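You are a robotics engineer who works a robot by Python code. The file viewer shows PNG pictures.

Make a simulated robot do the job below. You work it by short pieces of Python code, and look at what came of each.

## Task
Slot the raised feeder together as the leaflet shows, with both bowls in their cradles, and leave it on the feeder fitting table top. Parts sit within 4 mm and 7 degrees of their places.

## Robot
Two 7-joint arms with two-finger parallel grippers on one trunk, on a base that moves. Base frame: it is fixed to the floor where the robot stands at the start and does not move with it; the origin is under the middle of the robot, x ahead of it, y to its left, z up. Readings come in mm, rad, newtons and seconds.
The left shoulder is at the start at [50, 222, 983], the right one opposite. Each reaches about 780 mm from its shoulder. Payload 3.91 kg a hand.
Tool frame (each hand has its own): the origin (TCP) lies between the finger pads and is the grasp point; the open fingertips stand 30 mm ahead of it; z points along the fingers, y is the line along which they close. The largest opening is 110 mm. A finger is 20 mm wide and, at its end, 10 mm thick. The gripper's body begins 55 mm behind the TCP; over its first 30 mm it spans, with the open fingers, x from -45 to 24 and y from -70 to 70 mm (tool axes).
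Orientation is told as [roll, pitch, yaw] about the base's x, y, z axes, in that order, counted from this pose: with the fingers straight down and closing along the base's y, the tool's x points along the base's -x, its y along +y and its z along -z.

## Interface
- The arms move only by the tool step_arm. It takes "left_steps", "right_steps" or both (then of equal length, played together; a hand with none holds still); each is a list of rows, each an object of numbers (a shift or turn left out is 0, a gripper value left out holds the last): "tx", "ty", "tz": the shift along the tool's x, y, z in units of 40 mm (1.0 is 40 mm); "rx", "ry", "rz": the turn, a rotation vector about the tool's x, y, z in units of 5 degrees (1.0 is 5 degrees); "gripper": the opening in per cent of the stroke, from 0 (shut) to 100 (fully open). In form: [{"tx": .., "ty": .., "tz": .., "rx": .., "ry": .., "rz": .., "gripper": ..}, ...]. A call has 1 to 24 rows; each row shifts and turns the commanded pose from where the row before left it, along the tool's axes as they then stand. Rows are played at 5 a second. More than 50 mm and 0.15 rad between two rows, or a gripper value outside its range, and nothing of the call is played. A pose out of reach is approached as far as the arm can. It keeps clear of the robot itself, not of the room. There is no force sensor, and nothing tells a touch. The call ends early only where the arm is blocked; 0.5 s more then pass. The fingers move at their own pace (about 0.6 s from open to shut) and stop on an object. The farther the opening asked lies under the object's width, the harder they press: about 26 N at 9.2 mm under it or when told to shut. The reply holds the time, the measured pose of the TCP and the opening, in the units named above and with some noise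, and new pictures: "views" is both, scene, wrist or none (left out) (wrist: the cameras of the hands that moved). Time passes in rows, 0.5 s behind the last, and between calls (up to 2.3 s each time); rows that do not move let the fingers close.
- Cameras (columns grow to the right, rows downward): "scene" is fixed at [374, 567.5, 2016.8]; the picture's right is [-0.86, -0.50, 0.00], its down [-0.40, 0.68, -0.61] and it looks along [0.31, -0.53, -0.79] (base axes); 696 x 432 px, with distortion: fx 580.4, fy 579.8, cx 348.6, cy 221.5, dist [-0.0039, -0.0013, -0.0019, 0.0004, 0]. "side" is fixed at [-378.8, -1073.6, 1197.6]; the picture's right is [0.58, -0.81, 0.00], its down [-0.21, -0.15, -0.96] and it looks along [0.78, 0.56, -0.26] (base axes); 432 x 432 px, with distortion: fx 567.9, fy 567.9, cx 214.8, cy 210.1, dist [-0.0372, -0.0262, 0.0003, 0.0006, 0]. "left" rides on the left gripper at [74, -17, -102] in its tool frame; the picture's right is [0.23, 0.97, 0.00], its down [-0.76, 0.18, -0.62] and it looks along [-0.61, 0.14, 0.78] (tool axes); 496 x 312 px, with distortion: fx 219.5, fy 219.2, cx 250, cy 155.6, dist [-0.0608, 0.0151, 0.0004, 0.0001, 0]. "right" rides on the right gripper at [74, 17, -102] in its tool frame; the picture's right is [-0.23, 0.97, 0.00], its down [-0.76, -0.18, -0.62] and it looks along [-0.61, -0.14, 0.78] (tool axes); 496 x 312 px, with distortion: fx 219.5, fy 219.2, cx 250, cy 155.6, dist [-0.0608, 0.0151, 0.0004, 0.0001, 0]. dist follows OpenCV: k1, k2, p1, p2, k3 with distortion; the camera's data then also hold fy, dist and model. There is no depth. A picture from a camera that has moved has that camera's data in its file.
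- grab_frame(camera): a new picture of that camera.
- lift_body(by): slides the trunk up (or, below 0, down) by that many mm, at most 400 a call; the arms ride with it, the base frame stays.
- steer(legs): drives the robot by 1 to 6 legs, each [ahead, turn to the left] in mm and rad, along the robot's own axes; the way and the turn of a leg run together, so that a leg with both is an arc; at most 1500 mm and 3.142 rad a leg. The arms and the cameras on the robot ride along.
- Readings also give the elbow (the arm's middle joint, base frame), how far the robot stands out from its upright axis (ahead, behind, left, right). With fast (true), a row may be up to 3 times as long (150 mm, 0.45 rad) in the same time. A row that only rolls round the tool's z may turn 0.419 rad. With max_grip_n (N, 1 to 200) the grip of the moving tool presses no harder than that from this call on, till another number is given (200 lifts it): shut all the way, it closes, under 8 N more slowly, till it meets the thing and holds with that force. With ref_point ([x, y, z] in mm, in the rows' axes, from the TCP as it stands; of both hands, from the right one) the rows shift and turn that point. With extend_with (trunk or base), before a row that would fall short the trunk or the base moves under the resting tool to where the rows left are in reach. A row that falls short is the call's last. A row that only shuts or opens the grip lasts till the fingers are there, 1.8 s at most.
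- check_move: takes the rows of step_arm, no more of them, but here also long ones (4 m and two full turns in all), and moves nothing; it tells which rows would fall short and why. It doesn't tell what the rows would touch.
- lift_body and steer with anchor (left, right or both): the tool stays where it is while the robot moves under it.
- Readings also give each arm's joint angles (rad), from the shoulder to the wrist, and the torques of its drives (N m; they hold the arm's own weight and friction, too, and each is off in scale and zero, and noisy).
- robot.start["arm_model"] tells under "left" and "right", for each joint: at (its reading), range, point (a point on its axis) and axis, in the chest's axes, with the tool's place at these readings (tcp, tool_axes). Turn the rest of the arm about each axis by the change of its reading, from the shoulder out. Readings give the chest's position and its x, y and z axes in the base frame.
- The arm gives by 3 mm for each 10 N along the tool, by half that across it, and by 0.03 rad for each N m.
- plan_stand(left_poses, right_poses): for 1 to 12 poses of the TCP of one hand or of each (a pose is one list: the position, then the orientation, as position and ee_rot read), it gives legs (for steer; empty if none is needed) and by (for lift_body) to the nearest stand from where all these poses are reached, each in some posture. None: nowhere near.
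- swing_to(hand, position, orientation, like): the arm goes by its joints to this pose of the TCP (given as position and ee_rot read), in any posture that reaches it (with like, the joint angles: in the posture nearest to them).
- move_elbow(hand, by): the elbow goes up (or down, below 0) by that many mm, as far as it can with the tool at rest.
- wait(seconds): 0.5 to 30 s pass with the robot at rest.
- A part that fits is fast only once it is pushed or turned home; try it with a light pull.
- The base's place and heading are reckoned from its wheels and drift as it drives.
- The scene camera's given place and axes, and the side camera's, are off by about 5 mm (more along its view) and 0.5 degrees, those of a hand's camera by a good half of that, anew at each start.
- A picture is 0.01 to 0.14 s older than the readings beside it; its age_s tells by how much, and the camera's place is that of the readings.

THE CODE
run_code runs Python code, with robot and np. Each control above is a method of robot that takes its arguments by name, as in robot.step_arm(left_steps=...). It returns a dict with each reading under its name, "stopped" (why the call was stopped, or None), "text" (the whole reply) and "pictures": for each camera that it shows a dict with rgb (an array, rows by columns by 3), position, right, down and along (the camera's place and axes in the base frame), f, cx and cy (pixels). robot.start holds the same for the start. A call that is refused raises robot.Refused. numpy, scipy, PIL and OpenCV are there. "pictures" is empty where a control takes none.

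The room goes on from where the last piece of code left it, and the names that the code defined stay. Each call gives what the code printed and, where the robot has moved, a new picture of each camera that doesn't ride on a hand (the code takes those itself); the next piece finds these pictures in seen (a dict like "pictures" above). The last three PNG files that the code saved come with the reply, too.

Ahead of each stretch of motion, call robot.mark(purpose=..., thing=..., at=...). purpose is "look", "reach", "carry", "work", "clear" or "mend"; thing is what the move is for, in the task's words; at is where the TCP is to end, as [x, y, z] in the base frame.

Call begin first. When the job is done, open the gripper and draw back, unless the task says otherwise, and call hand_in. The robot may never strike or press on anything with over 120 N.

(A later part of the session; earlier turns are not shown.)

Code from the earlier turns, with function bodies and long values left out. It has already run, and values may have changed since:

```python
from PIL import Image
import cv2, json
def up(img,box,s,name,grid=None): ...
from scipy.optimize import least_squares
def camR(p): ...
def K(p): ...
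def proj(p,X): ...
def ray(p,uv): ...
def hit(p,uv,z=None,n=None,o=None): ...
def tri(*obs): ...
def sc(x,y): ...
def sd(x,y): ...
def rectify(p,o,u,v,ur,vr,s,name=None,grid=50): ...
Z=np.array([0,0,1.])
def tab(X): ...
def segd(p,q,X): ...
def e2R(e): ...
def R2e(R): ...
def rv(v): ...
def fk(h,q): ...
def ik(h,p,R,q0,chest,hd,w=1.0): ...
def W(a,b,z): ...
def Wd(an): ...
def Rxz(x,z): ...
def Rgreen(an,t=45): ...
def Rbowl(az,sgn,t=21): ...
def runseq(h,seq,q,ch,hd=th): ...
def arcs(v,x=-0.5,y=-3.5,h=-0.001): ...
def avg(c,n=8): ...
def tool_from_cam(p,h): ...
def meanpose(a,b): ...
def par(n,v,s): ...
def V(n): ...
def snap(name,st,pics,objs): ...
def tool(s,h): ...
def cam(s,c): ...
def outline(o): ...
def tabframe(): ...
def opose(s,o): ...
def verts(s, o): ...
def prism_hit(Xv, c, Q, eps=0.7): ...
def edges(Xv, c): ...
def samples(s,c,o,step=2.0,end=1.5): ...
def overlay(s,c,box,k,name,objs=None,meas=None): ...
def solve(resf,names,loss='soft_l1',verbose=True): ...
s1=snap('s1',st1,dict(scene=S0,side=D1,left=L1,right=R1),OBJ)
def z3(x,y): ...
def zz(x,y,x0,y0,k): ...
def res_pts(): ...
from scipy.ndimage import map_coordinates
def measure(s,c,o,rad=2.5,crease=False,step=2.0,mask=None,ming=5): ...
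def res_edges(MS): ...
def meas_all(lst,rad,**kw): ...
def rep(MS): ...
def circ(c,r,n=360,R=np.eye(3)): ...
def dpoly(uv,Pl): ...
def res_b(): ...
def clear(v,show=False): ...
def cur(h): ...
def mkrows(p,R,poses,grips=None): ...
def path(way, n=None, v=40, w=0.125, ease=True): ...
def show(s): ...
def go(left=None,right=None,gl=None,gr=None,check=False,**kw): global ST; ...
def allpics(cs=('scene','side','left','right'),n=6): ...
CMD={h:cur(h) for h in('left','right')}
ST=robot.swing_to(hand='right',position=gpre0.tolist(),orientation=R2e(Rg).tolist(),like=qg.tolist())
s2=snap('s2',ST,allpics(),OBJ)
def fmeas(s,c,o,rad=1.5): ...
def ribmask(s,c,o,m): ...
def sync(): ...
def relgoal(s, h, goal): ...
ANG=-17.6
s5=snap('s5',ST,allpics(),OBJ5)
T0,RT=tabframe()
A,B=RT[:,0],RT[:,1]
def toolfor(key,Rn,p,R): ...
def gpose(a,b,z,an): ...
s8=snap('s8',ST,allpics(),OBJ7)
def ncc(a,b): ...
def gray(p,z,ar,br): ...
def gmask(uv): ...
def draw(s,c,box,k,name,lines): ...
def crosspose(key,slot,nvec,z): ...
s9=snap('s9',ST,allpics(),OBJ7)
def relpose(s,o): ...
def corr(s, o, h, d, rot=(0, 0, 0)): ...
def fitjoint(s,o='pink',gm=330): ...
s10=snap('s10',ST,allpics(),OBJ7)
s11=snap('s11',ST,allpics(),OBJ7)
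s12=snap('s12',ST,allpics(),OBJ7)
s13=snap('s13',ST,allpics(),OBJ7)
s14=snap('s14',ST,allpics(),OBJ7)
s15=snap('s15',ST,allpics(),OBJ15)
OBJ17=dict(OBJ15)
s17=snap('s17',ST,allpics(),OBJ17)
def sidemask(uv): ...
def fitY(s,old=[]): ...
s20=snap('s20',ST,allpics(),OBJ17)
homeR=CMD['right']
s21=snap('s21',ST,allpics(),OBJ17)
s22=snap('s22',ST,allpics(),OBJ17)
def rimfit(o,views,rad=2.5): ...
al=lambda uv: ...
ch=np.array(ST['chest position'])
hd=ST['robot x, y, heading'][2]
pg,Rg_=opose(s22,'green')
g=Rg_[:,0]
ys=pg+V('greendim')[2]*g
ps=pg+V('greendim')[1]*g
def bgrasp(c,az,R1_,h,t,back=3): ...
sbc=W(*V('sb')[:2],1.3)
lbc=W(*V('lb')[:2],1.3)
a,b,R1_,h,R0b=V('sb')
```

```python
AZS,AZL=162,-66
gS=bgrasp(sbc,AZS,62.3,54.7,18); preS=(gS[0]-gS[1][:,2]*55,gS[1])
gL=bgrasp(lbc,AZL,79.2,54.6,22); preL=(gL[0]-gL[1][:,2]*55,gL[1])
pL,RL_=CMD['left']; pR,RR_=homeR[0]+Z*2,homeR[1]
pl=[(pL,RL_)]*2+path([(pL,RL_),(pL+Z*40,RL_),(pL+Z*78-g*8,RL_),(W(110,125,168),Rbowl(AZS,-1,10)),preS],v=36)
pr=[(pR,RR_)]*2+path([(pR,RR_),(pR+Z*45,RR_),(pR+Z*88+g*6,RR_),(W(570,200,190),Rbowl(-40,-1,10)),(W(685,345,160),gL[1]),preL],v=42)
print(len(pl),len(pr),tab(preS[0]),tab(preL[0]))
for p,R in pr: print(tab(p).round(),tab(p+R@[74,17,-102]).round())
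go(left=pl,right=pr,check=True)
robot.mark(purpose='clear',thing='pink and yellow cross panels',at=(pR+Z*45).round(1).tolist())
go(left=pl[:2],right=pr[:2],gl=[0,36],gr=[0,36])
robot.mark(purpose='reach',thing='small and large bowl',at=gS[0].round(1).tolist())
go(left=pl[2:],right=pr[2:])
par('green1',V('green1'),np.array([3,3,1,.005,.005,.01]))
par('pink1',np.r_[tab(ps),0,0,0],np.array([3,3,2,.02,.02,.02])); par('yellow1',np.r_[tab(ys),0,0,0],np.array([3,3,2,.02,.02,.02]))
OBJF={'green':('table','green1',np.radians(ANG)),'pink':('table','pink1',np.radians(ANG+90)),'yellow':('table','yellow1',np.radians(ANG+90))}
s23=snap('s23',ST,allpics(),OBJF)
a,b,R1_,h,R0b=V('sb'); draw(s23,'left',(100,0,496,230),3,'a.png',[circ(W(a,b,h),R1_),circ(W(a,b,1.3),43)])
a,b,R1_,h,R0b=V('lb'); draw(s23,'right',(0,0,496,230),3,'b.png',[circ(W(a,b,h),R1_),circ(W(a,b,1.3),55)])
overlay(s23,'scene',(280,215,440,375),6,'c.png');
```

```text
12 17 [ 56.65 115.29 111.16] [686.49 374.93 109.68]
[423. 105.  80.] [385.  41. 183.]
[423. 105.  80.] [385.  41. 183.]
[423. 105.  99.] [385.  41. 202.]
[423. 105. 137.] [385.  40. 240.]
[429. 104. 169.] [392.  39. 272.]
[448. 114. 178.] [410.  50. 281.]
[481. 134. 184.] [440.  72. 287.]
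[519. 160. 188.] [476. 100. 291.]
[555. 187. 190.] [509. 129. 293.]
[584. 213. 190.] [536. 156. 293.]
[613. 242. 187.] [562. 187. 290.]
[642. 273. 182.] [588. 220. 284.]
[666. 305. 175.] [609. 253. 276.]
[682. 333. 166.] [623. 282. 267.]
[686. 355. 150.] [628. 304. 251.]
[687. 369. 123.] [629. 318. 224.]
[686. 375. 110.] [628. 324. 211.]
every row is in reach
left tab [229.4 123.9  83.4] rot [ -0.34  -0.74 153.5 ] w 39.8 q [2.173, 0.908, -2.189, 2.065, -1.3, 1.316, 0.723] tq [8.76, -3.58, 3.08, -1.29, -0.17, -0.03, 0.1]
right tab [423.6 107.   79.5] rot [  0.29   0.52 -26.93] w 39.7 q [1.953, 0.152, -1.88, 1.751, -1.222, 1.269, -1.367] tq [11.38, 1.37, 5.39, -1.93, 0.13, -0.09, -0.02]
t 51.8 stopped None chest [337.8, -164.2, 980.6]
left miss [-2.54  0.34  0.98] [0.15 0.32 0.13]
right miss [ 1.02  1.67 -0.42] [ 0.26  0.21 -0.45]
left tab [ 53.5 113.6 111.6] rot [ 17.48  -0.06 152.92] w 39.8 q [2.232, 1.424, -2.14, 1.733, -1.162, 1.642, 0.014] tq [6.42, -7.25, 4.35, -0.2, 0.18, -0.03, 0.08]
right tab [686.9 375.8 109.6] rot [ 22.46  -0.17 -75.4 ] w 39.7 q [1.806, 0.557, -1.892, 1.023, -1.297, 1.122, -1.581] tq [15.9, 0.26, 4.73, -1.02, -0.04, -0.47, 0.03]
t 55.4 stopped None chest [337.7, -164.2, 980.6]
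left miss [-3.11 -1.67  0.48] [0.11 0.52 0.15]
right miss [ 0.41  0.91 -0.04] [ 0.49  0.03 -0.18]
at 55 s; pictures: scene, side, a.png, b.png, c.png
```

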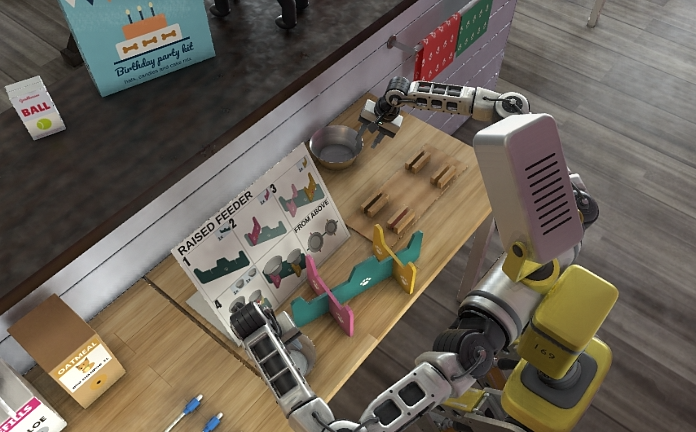

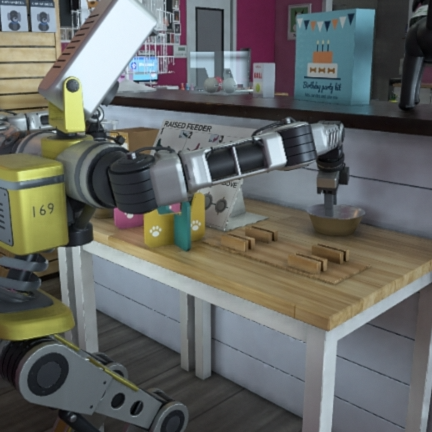

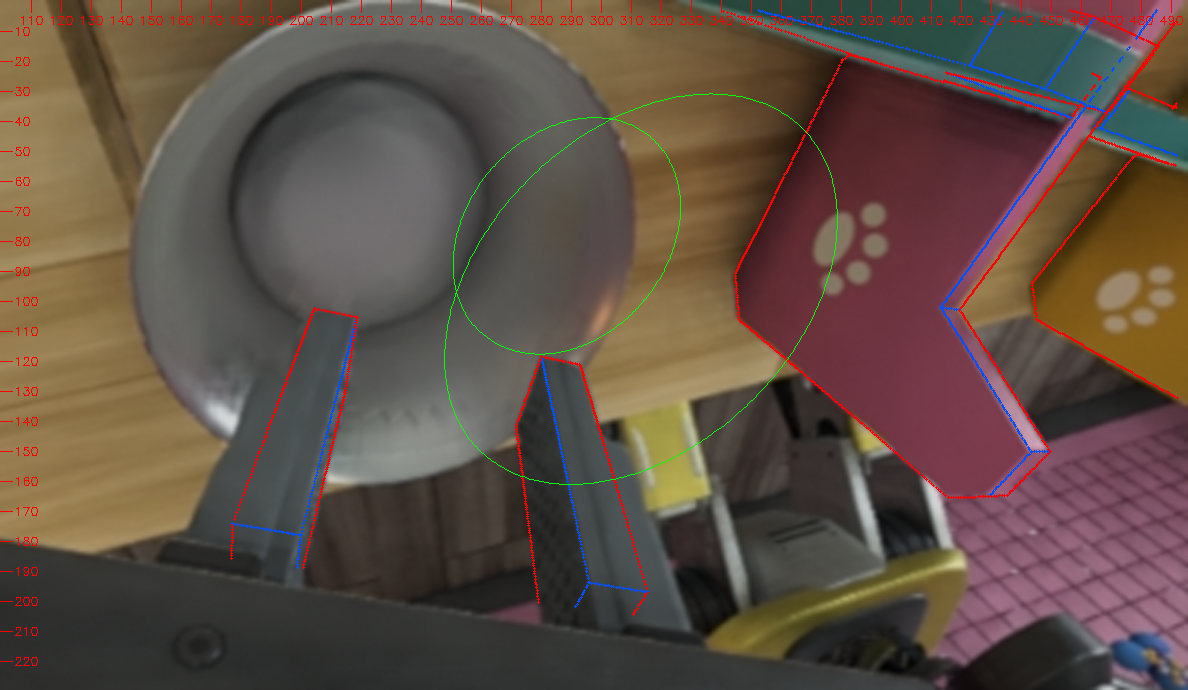

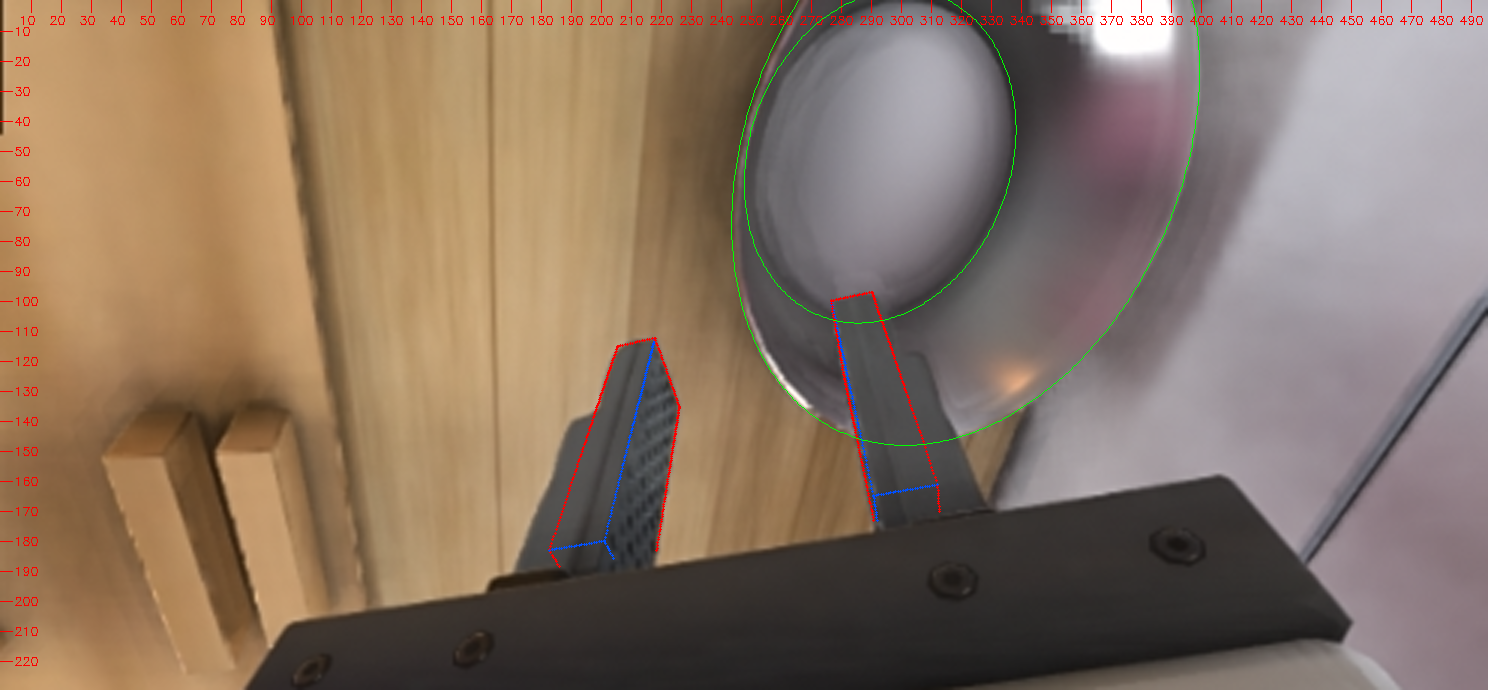

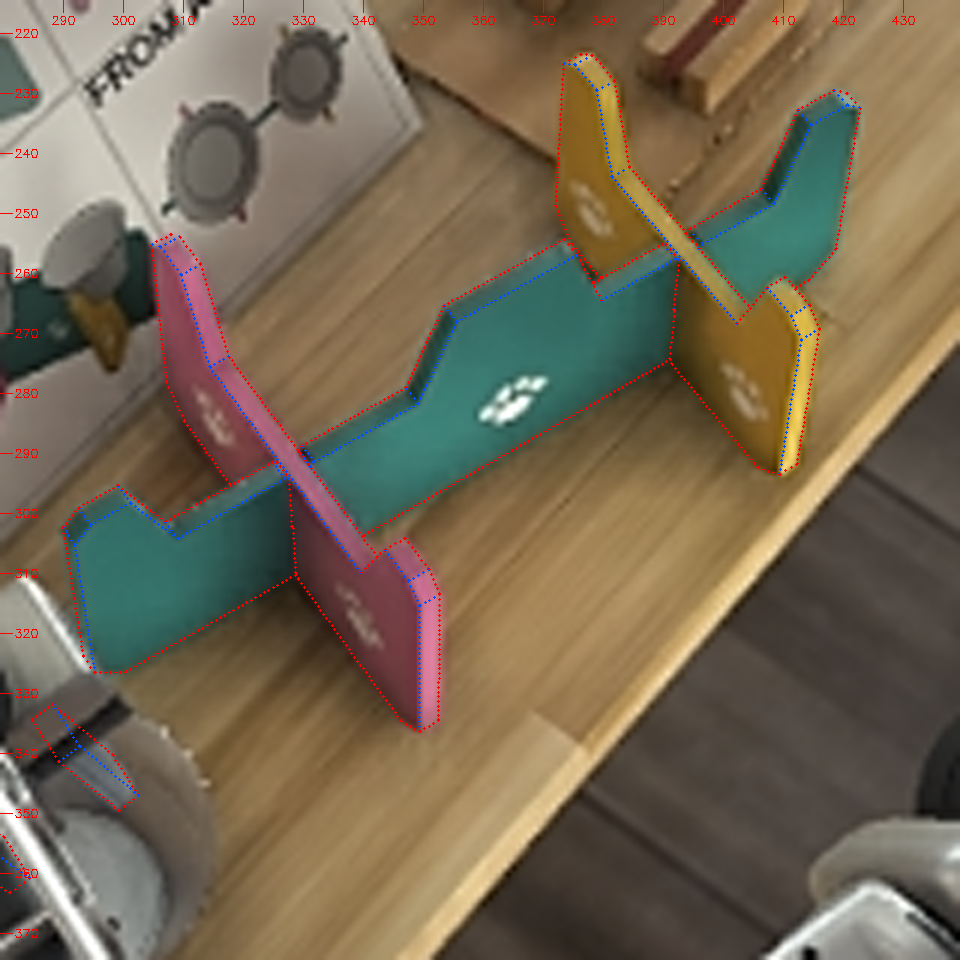

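```python
a,b,R1_,h,R0b=V('sb'); L=[circ(W(a,b,h),R1_),circ(W(a,b,1.3),43)]
def dr(s,c,box,k):
    im=up(s['pics'][c]['rgb'],box,k,None).copy()
    for l in L:
        uv=(proj(cam(s,c),l)-box[:2]+.5)*k-.5; cv2.polylines(im,[uv.round().astype(np.int32)],False,(0,255,0),1)
    cv2.putText(im,s['name'],(5,20),0,.7,(255,255,0),2); return im
ss=[s9,s10,s11,s12,s13,s14,s15,s20,s22]
ims=[dr(s,'left',(20,30,240,200),2) for s in ss]
Image.fromarray(np.vstack([np.hstack(ims[i:i+3]) for i in(0,3,6)])).save('a.png')
ss=[s5,s8,s9,s11,s13,s15,s20,s22,s23]
ims=[dr(s,'scene',(250,290,360,390),4) for s in ss]
Image.fromarray(np.vstack([np.hstack(ims[i:i+3]) for i in(0,3,6)])).save('b.png')
```

```text
at 55 s; pictures: a.png, b.png
```

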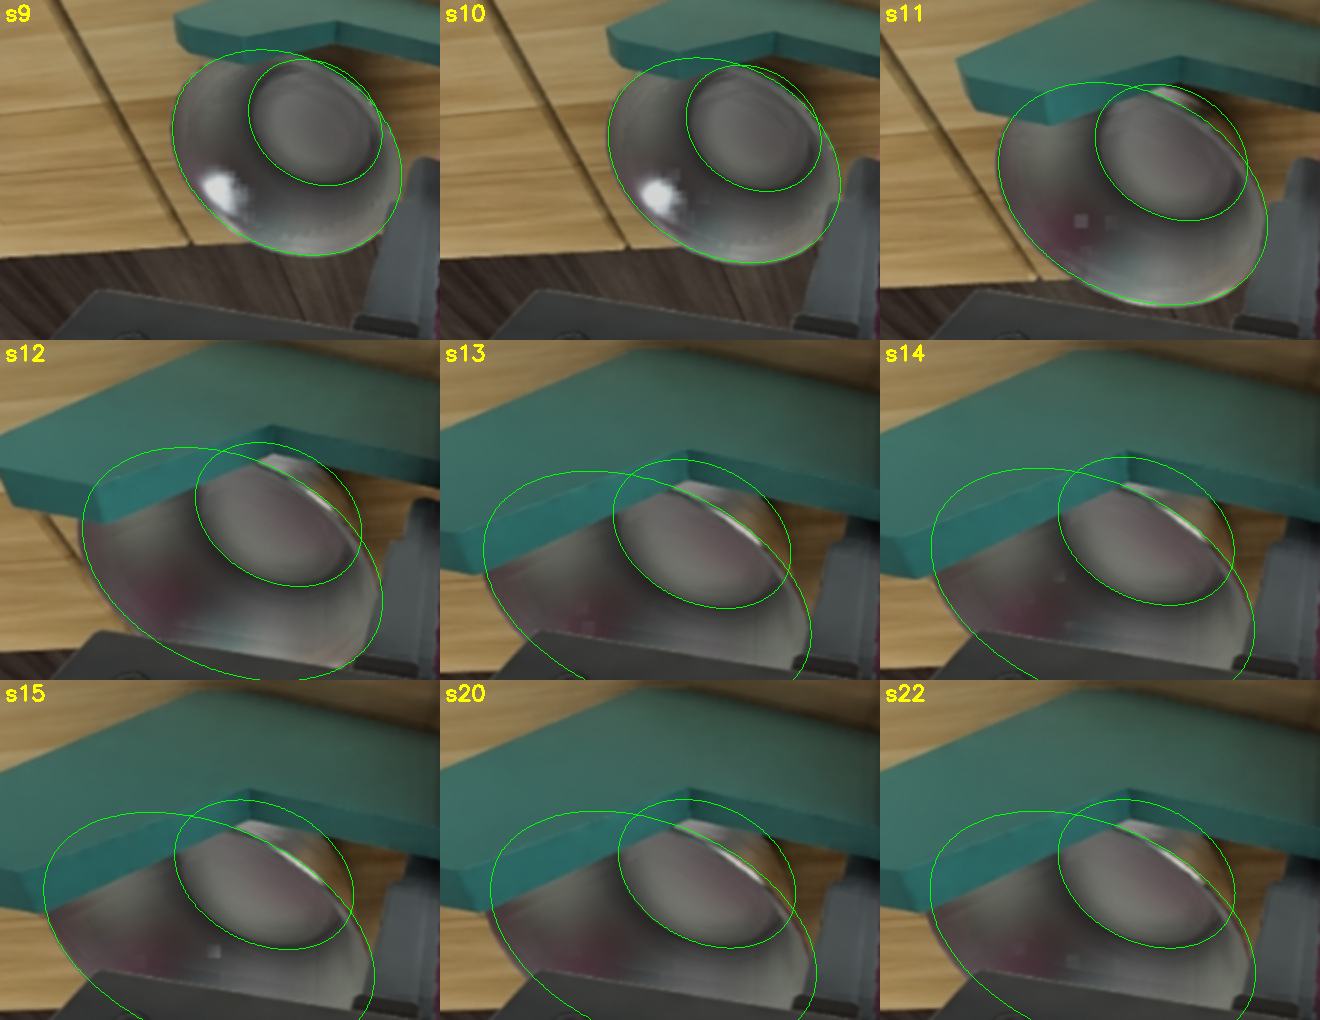

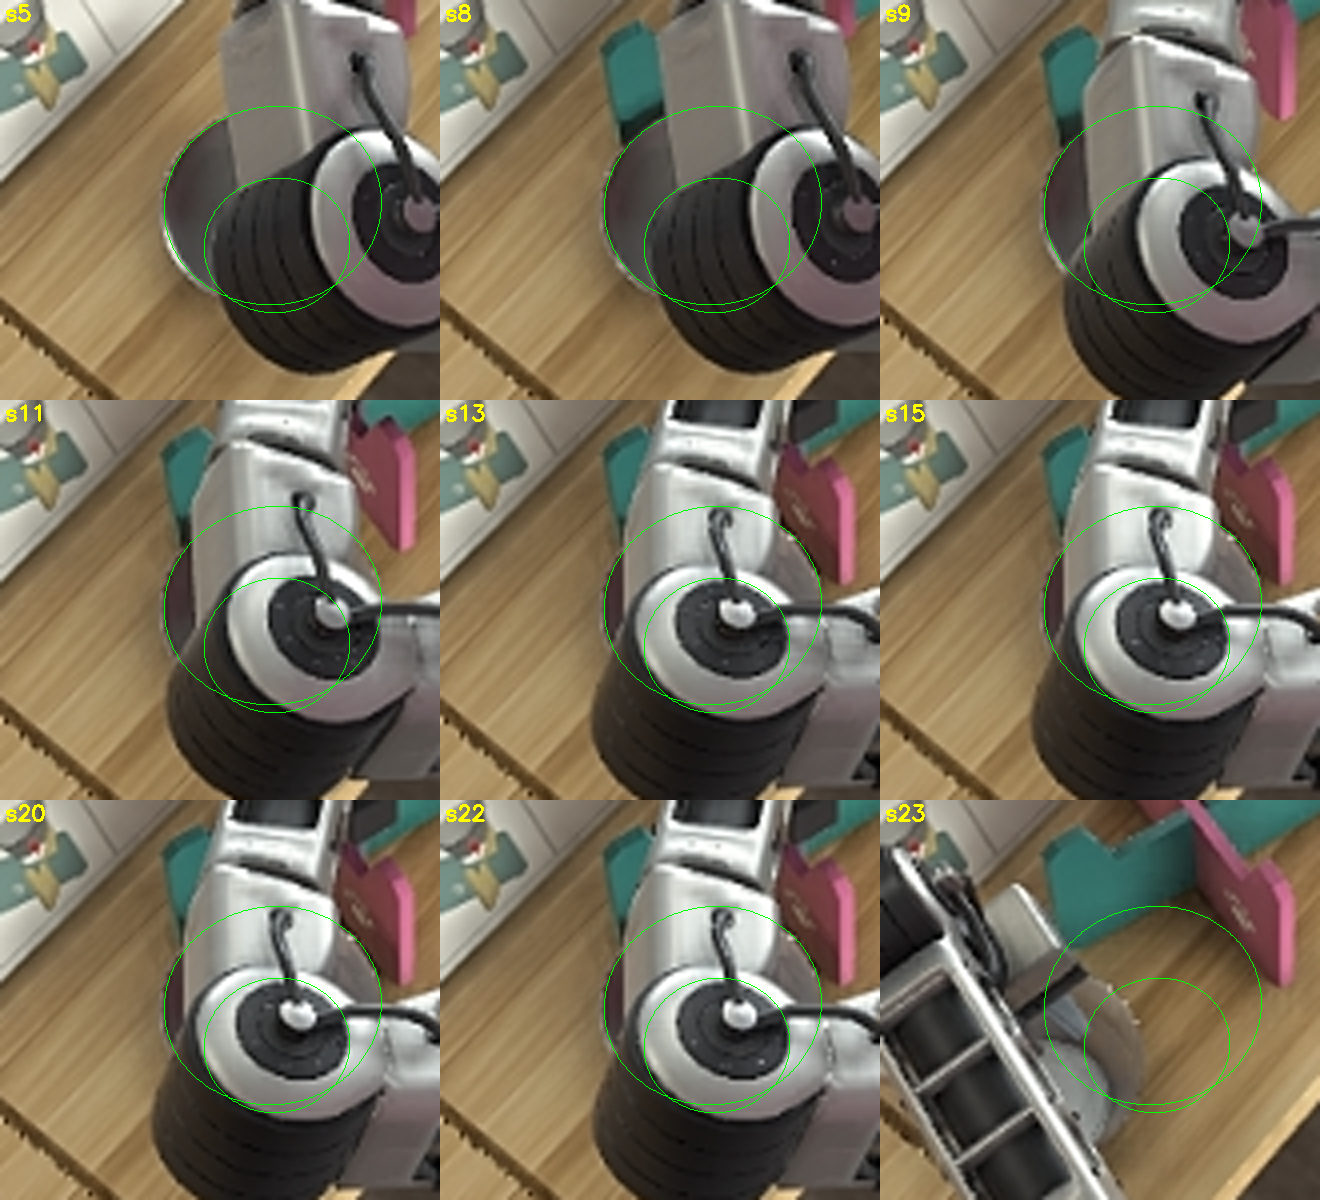

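```python
for p,R in pl: print(tab(p).round(),tab(p+R@[0,-30,30]).round(),tab(p+R@[0,30,30]).round())
sb_old=V('sb').copy()
for rad in(2.5,1.5):
    L=[(s23,'scene',o,dict(mask=lambda uv:~((uv[:,0]<300)&(uv[:,1]>308)))) for o in OBJF]+[(s23,'left','pink'),(s23,'left','yellow')]+[(s23,'side',o,dict(mask=lambda uv:uv[:,1]>214)) for o in OBJF]
    MS=meas_all(L,rad); solve(lambda:res_edges(MS),['green1','pink1','yellow1','s23left'],verbose=rad==1.5)
relpose(s23,'pink'); relpose(s23,'yellow')
uvs=np.array([(100+x/3-.5,y/3-.5) for x,y in [(130,280),(150,165),(225,55),(300,10),(500,18),(590,85),(635,220),(610,325),(190,410),(150,355),(370,483),(460,467)]])
pp=np.array([tab(hit(cam(s23,'left'),u,T0[2]+56)) for u in uvs])
r=least_squares(lambda v:np.linalg.norm(pp[:,:2]-v[:2],axis=1)-v[2],[70,80,62]); print(r.x,r.fun)
par('sb',[*r.x[:2],62.6,56,43],np.array([5,5,.5,.7,1]))
rimfit('sb',[(s23,'left',lambda uv:uv[:,1]<112)])
a,b,R1_,h,R0b=V('sb'); Ls=[circ(W(a,b,h),R1_),circ(W(a,b,1.3),43)]
draw(s23,'left',(120,0,340,180),5,'a.png',Ls); draw(s23,'scene',(200,280,380,432),6,'b.png',Ls)
```

```text
[232. 124.  82.] [203. 132.  52.] [260. 114.  52.]
[232. 124.  82.] [203. 132.  52.] [260. 114.  52.]
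[232. 124.  98.] [203. 132.  68.] [260. 114.  68.]
[232. 124. 131.] [203. 132. 101.] [260. 114. 101.]
[224. 126. 160.] [195. 135. 130.] [253. 117. 131.]
[203. 128. 164.] [175. 136. 134.] [232. 118. 135.]
[167. 128. 167.] [140. 136. 134.] [197. 118. 139.]
[129. 127. 168.] [104. 135. 134.] [161. 116. 142.]
[101. 123. 166.] [ 78. 131. 131.] [134. 113. 142.]
[ 78. 120. 146.] [ 57. 126. 110.] [113. 108. 124.]
[ 63. 117. 123.] [ 44. 123.  85.] [ 99. 105. 103.]
[ 57. 115. 111.] [ 38. 121.  73.] [ 93. 104.  92.]
green1 [317.91 118.69   0.77   0.     0.     0.  ] +- [0.5  0.28 0.57 0.   0.   0.  ]
pink1 [234.76 145.26  -0.31   0.     0.     0.  ] +- [0.25 0.28 0.34 0.   0.   0.  ]
yellow1 [415.15  88.44   0.68   0.01  -0.    -0.  ] +- [0.33 0.29 0.32 0.   0.   0.  ]
s23left [ 0.77 -0.11  0.07 -0.   -0.    0.  ] +- [0.4  0.32 0.44 0.   0.   0.  ]
pink slot mouth (along,across,z) [ 0.5   0.36 -1.24] slot end [ 0.48  0.54 38.52] rot deg [-0.26 -0.03  0.09]
yellow slot mouth (along,across,z) [-0.5   0.34  0.1 ] slot end [-0.35  0.33 39.86] rot deg [ 0.02  0.22 -0.28]
[ 61.28 117.75  62.25] [-0.13 -0.35  0.73  0.84 -0.49 -0.15 -0.2  -0.43 -0.72 -0.13 -0.08  1.11]
sb [ 61.51 118.47  61.79  55.32  43.  ] +- [0.14 0.37 0.28 0.61 1.  ]
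[38] 0.3021869176126902
at 55 s; pictures: a.png, b.png
```

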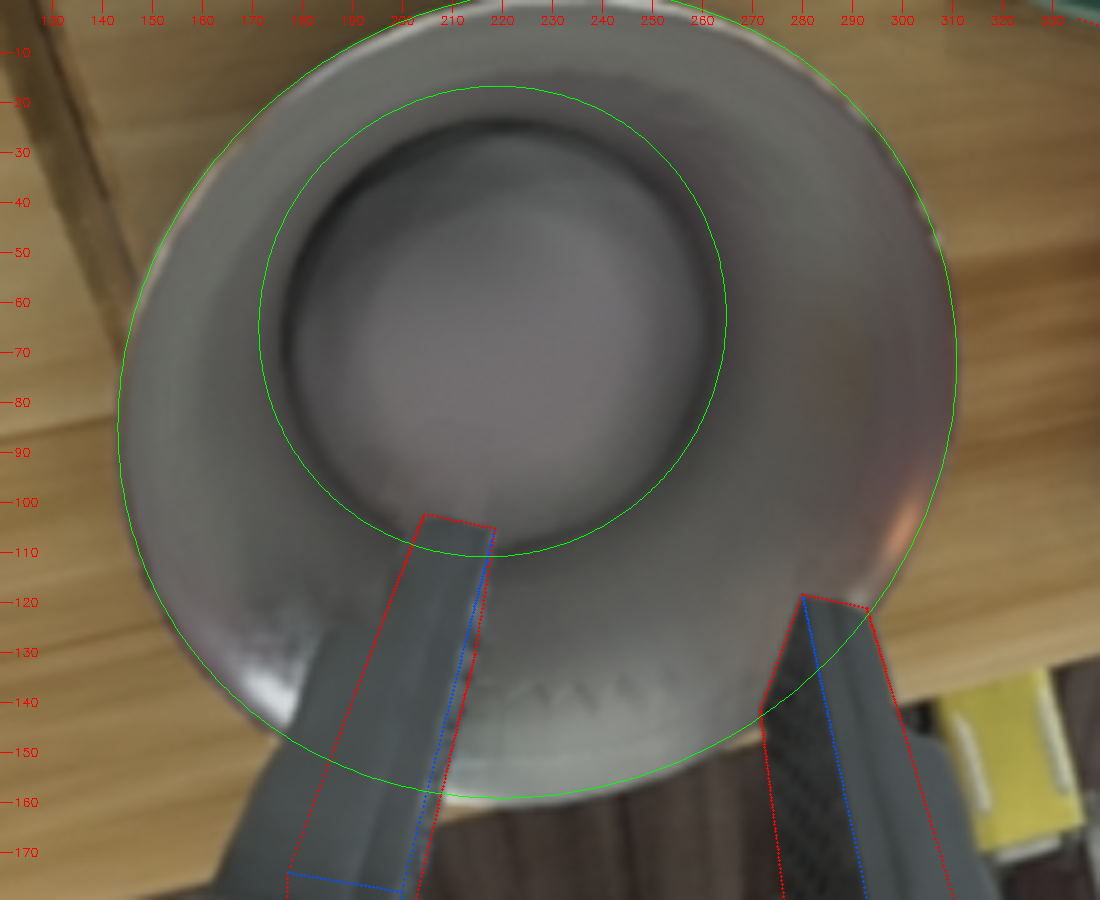

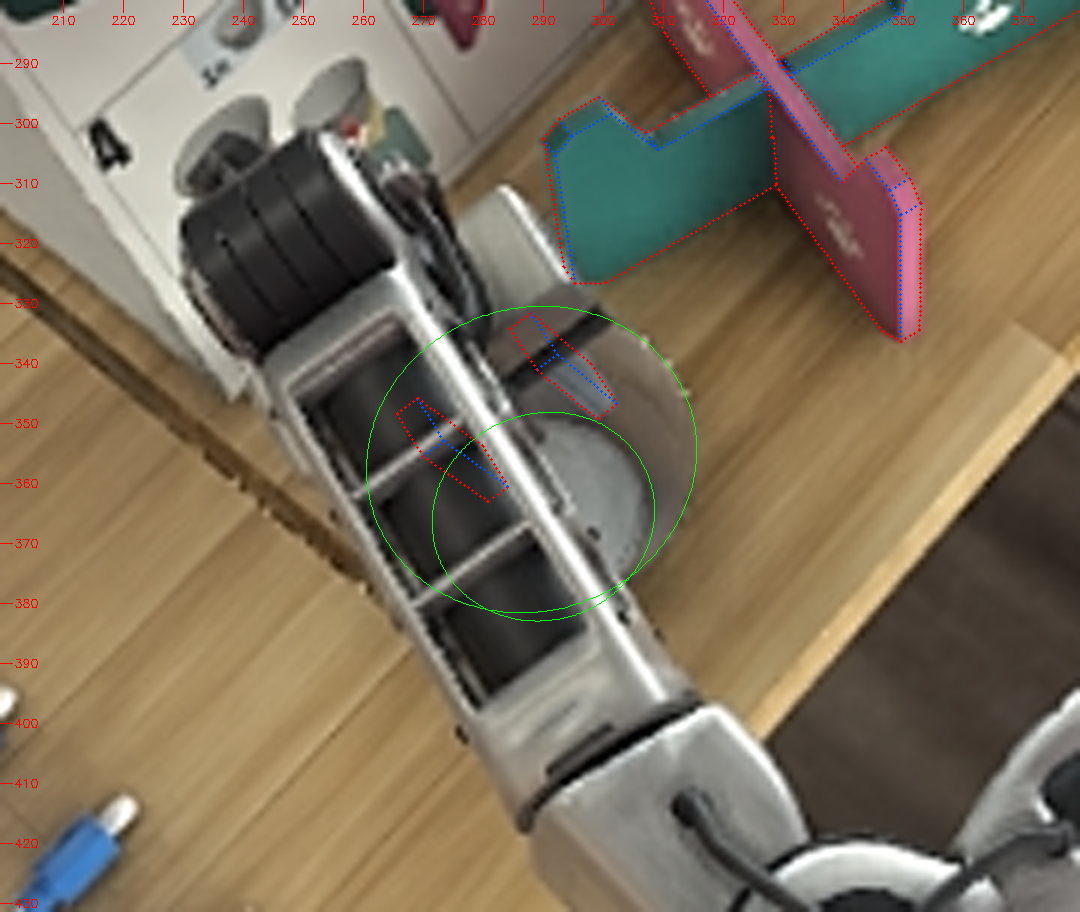

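```python
rimfit('lb',[(s23,'right',lambda uv:(uv[:,1]<138)&(uv[:,0]<345)),(s2,'right',lambda uv:(uv[:,1]<150)&~((uv[:,0]<355)&(uv[:,1]>82))),(s1,'scene',lambda uv:uv[:,0]>318),(s17,'side',al)])
sync()
sbc=W(*V('sb')[:2],1.0); lbc=W(*V('lb')[:2],1.0)
gS=relgoal(s23,'left',bgrasp(sbc,AZS,62.2,55,18,2)); preS=(gS[0]-gS[1][:,2]*48,gS[1])
gL=relgoal(s23,'right',bgrasp(lbc,AZL,79.0,55,22,2))
pl=path([CMD['left'],(preS[0]+Z*7-Wd(AZS)*15,preS[1]),preS],n=5); pr=path([CMD['right'],gL],n=5)
print(tab(gS[0]),tab(gL[0]))
go(left=pl,right=pr,check=True)
robot.mark(purpose='reach',thing='small and large bowl',at=gL[0].round(1).tolist())
go(left=pl,right=pr+[pr[-1]],gr=[36]*5+[0])
s24=snap('s24',ST,allpics(),OBJF)
a,b,R1_,h,R0b=V('sb'); draw(s24,'left',(150,0,450,210),4,'a.png',[circ(W(a,b,h),R1_),circ(W(a,b,1.3),43)])
a,b,R1_,h,R0b=V('lb'); draw(s24,'right',(150,0,496,210),4,'b.png',[circ(W(a,b,h),R1_),circ(W(a,b,1.3),55)])
```

```text
lb [646.13 466.07  79.51  55.65  54.  ] +- [ 0.15  0.21  0.14  0.24 10.  ]
[21, 66, 61, 34] 0.3637638124361897
[  3.27 136.44  57.73] [677.71 395.25  56.52]
every row is in reach
left tab [ -9.6 142.5 103.8] rot [ 18.05   0.17 152.87] w 39.8 q [2.142, 1.353, -2.135, 1.424, -1.147, 1.66, -0.239] tq [7.84, -6.05, 3.86, -0.2, 0.2, 0.03, 0.0]
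right tab [680.5 395.   58.1] rot [ 22.12   0.   -75.23] w 4.6 q [1.682, 0.469, -1.88, 0.873, -1.297, 1.054, -1.646] tq [15.23, 0.9, 3.52, -0.88, -0.02, -0.07, 0.14]
t 57.2 stopped None chest [337.6, -164.1, 980.7]
left miss [1.21 1.42 0.46] [ 0.18 -0.14  0.06]
right miss [ 2.74 -0.3   1.62] [0.06 0.   0.05]
at 57 s; pictures: scene, side, a.png, b.png
```

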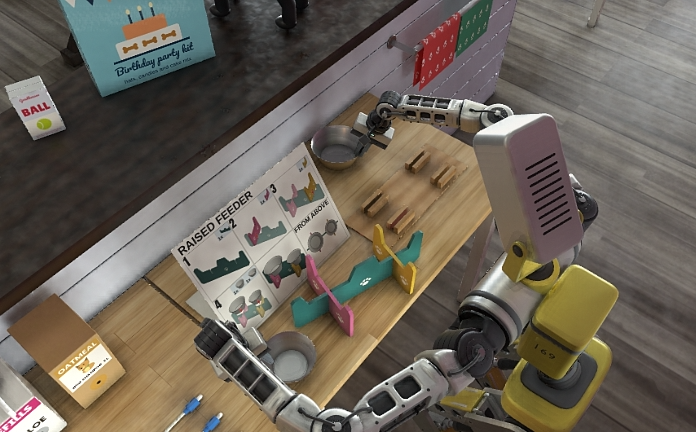

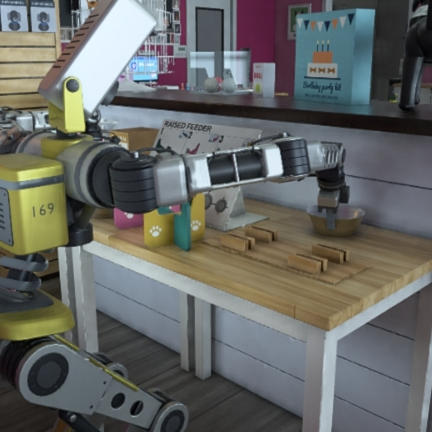

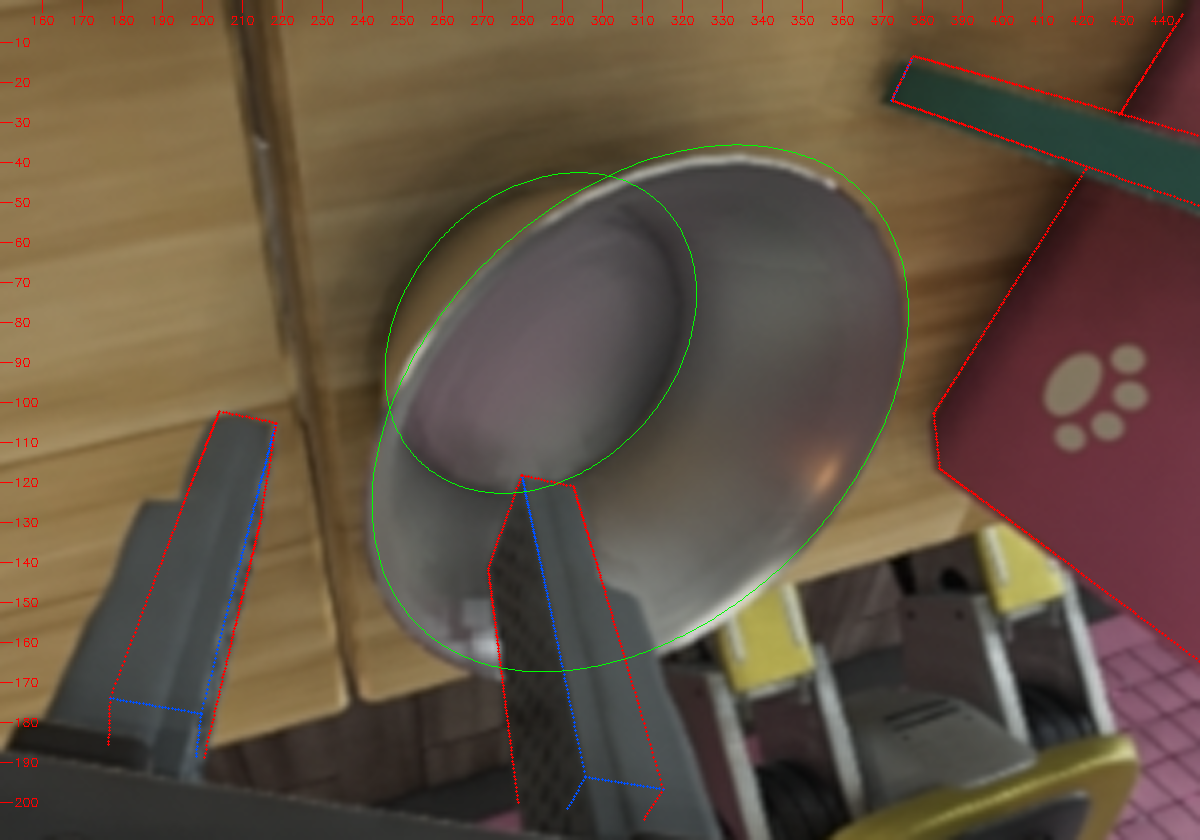

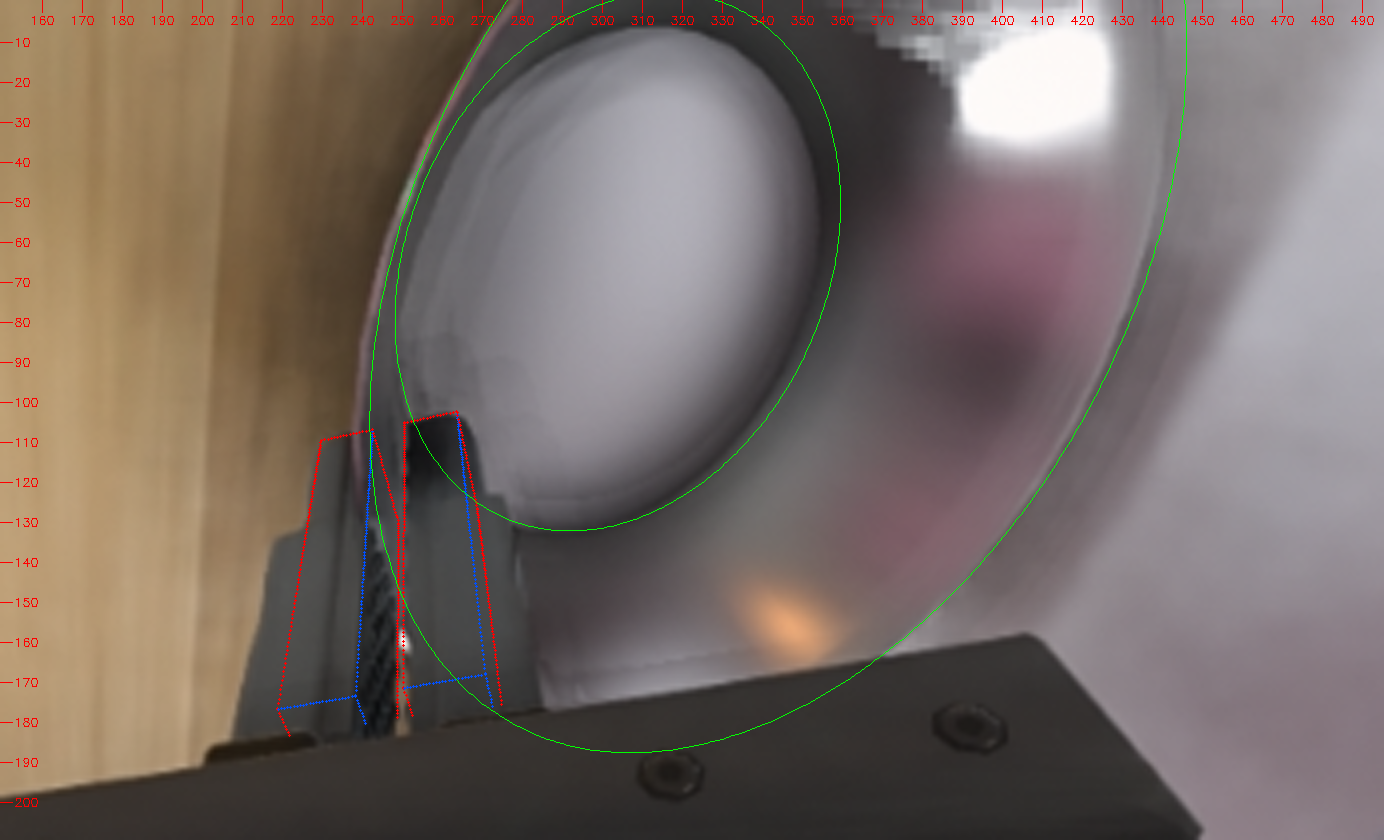

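```python
par('sb',[*V('sb')[:2],62.4,55.8,43],np.array([5,5,.3,.4,1]))
rimfit('sb',[(s24,'left',lambda uv:(uv[:,1]<135))],rad=4); rimfit('sb',[(s24,'left',lambda uv:(uv[:,1]<135))])
CMD['left']=cur('left'); sbc=W(*V('sb')[:2],1.0)
gS=relgoal(s24,'left',bgrasp(sbc,AZS,62.0,55,18,2))
robot.mark(purpose='reach',thing='small bowl',at=gS[0].round(1).tolist())
pl=path([CMD['left'],gS],n=4)
go(left=pl+[pl[-1]],gl=[36]*4+[0])
s25=snap('s25',ST,allpics(),OBJF)
a,b,R1_,h,R0b=V('sb'); draw(s25,'left',(150,0,496,210),4,'a.png',[circ(W(a,b,h),R1_),circ(W(a,b,1.3),43)])
```

```text
sb [ 59.9  116.89  62.37  55.78  43.  ] +- [0.26 0.3  0.19 0.35 1.  ]
[55] 0.2968257179925785
sb [ 59.94 116.92  62.34  55.75  43.  ] +- [0.26 0.3  0.19 0.35 1.  ]
[55] 0.30891265305681725
left tab [  4.  136.4  58.3] rot [ 18.39  -0.11 152.69] w 6.4 q [2.049, 1.374, -2.154, 1.492, -1.159, 1.539, -0.232] tq [6.61, -5.65, 3.11, -0.72, -0.2, -0.07, 0.1]
right tab [681.  394.7  58. ] rot [ 22.23  -0.11 -75.23] w 4.5 q [1.682, 0.471, -1.881, 0.876, -1.299, 1.051, -1.646] tq [15.34, 0.69, 3.86, -0.96, -0.03, 0.0, 0.16]
t 59.0 stopped None chest [337.4, -164.3, 980.7]
left miss [ 1.45 -0.14 -0.02] [-0.26 -0.36 -0.11]
at 59 s; pictures: scene, side, a.png
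```

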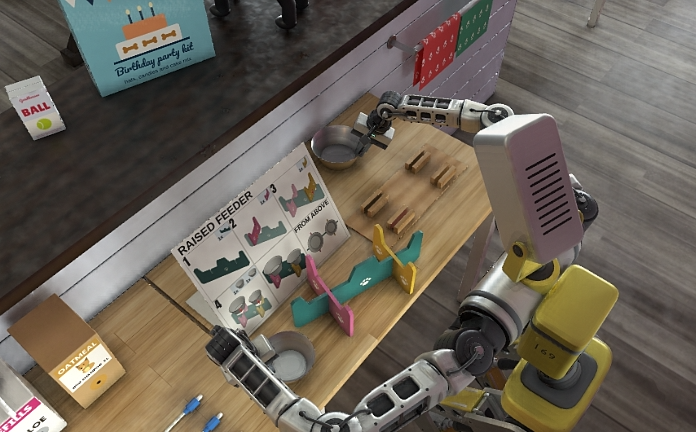

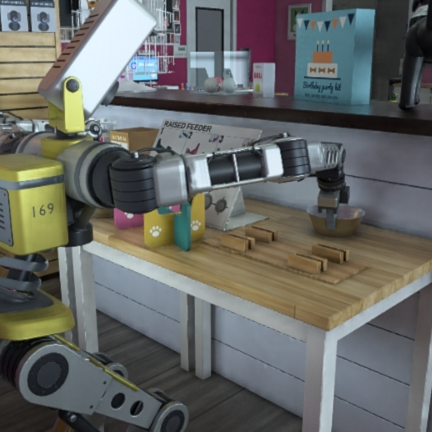

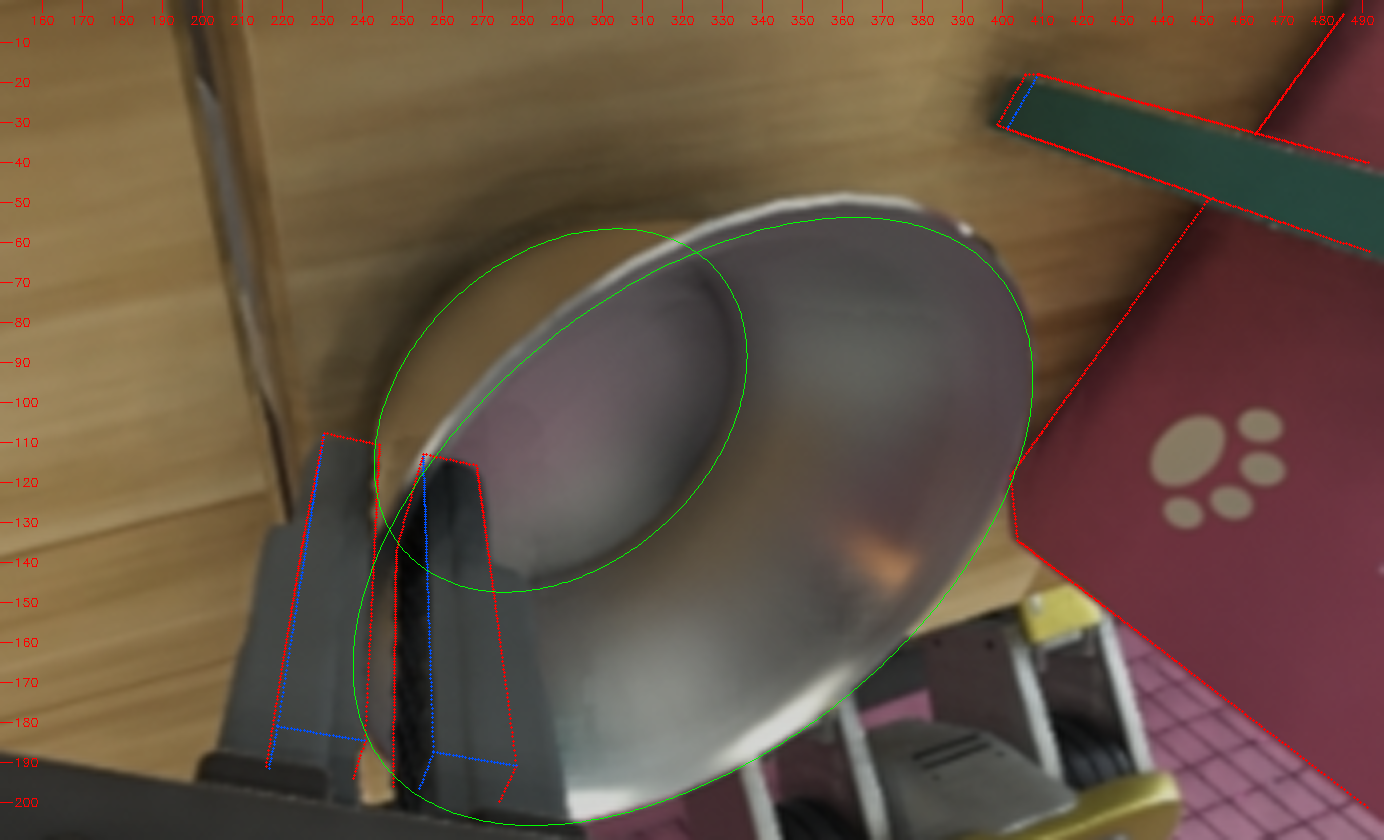

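```python
sync()
tp,Rt=tool(s25,'left'); par('sbH',np.r_[Rt.T@(sbc-tp),0,0,0],np.array([4,4,4,.1,.1,.001])); SBR=Rt.T@np.stack([Wd(AZS),Wd(AZS+90),Z],1)
tp,Rt=tool(s25,'right'); par('lbH',np.r_[Rt.T@(lbc-tp),0,0,0],np.array([4,4,4,.1,.1,.001])); LBR=Rt.T@np.stack([Wd(AZL),Wd(AZL+90),Z],1)
BH={'sb':('left','sbH',SBR),'lb':('right','lbH',LBR)}
def bpose(s,o):
    h,k,Rn=BH[o]; p,R=tool(s,h); d=V(k); return p+R@d[:3],R@Rn@rv(d[3:])
def btool(o,c,az):
    h,k,Rn=BH[o]; return toolfor(k,Rn,c,np.stack([Wd(az),Wd(az+90),Z],1))
pL,RL_=CMD['left']; pR,RR_=CMD['right']
pl=path([(pL,RL_),(pL+Z*60,RL_),btool('sb',W(66,112,148),AZS-4)],v=26)
pr=path([(pR,RR_),(pR+Z*35-B*5,RR_),btool('lb',W(640,400,85),AZL),btool('lb',W(630,300,125),AZL)],v=34); print(len(pl),len(pr))
go(left=pl,right=pr,check=True)
robot.mark(purpose='carry',thing='small and large bowl',at=btool('sb',ys+Z*80,117.4)[0].round(1).tolist())
go(left=pl,right=pr)
s26=snap('s26',ST,allpics(),OBJF)
BD={'sb':(62.4,54.8,42),'lb':(79.4,54.8,54)}
def blines(s,o):
    c,R=bpose(s,o); R1_,h,R0b=BD[o]; return [circ(c+R[:,2]*h,R1_,R=R),circ(c,R0b,R=R)]
draw(s26,'left',(150,0,496,210),3,'a.png',blines(s26,'sb')); draw(s26,'right',(150,0,496,210),3,'b.png',blines(s26,'lb')); draw(s26,'scene',(220,130,460,400),4,'c.png',blines(s26,'lb')+blines(s26,'sb'))
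```

```text
8 9
every row is in reach
left tab [  9.7 135.6 207. ] rot [ 17.93  -0.23 148.51] w 5.9 q [2.244, 1.281, -1.953, 1.395, -1.114, 1.937, -0.166] tq [8.18, -6.53, 3.62, -0.38, 0.27, -0.01, 0.14]
right tab [661.6 229.  183.3] rot [ 21.6    0.11 -75.34] w 4.0 q [2.149, 0.88, -1.934, 1.78, -1.353, 1.244, -1.145] tq [11.24, -2.01, 6.63, -1.83, -0.11, -0.45, -0.08]
t 61.3 stopped None chest [337.9, -164.2, 980.3]
left miss [-1.2   0.12  1.37] [ 0.05  0.45 -0.1 ]
right miss [-2.73  1.53  0.74] [-0.63 -0.14 -0.16]
at 61 s; pictures: scene, side, a.png, b.png, c.png
```

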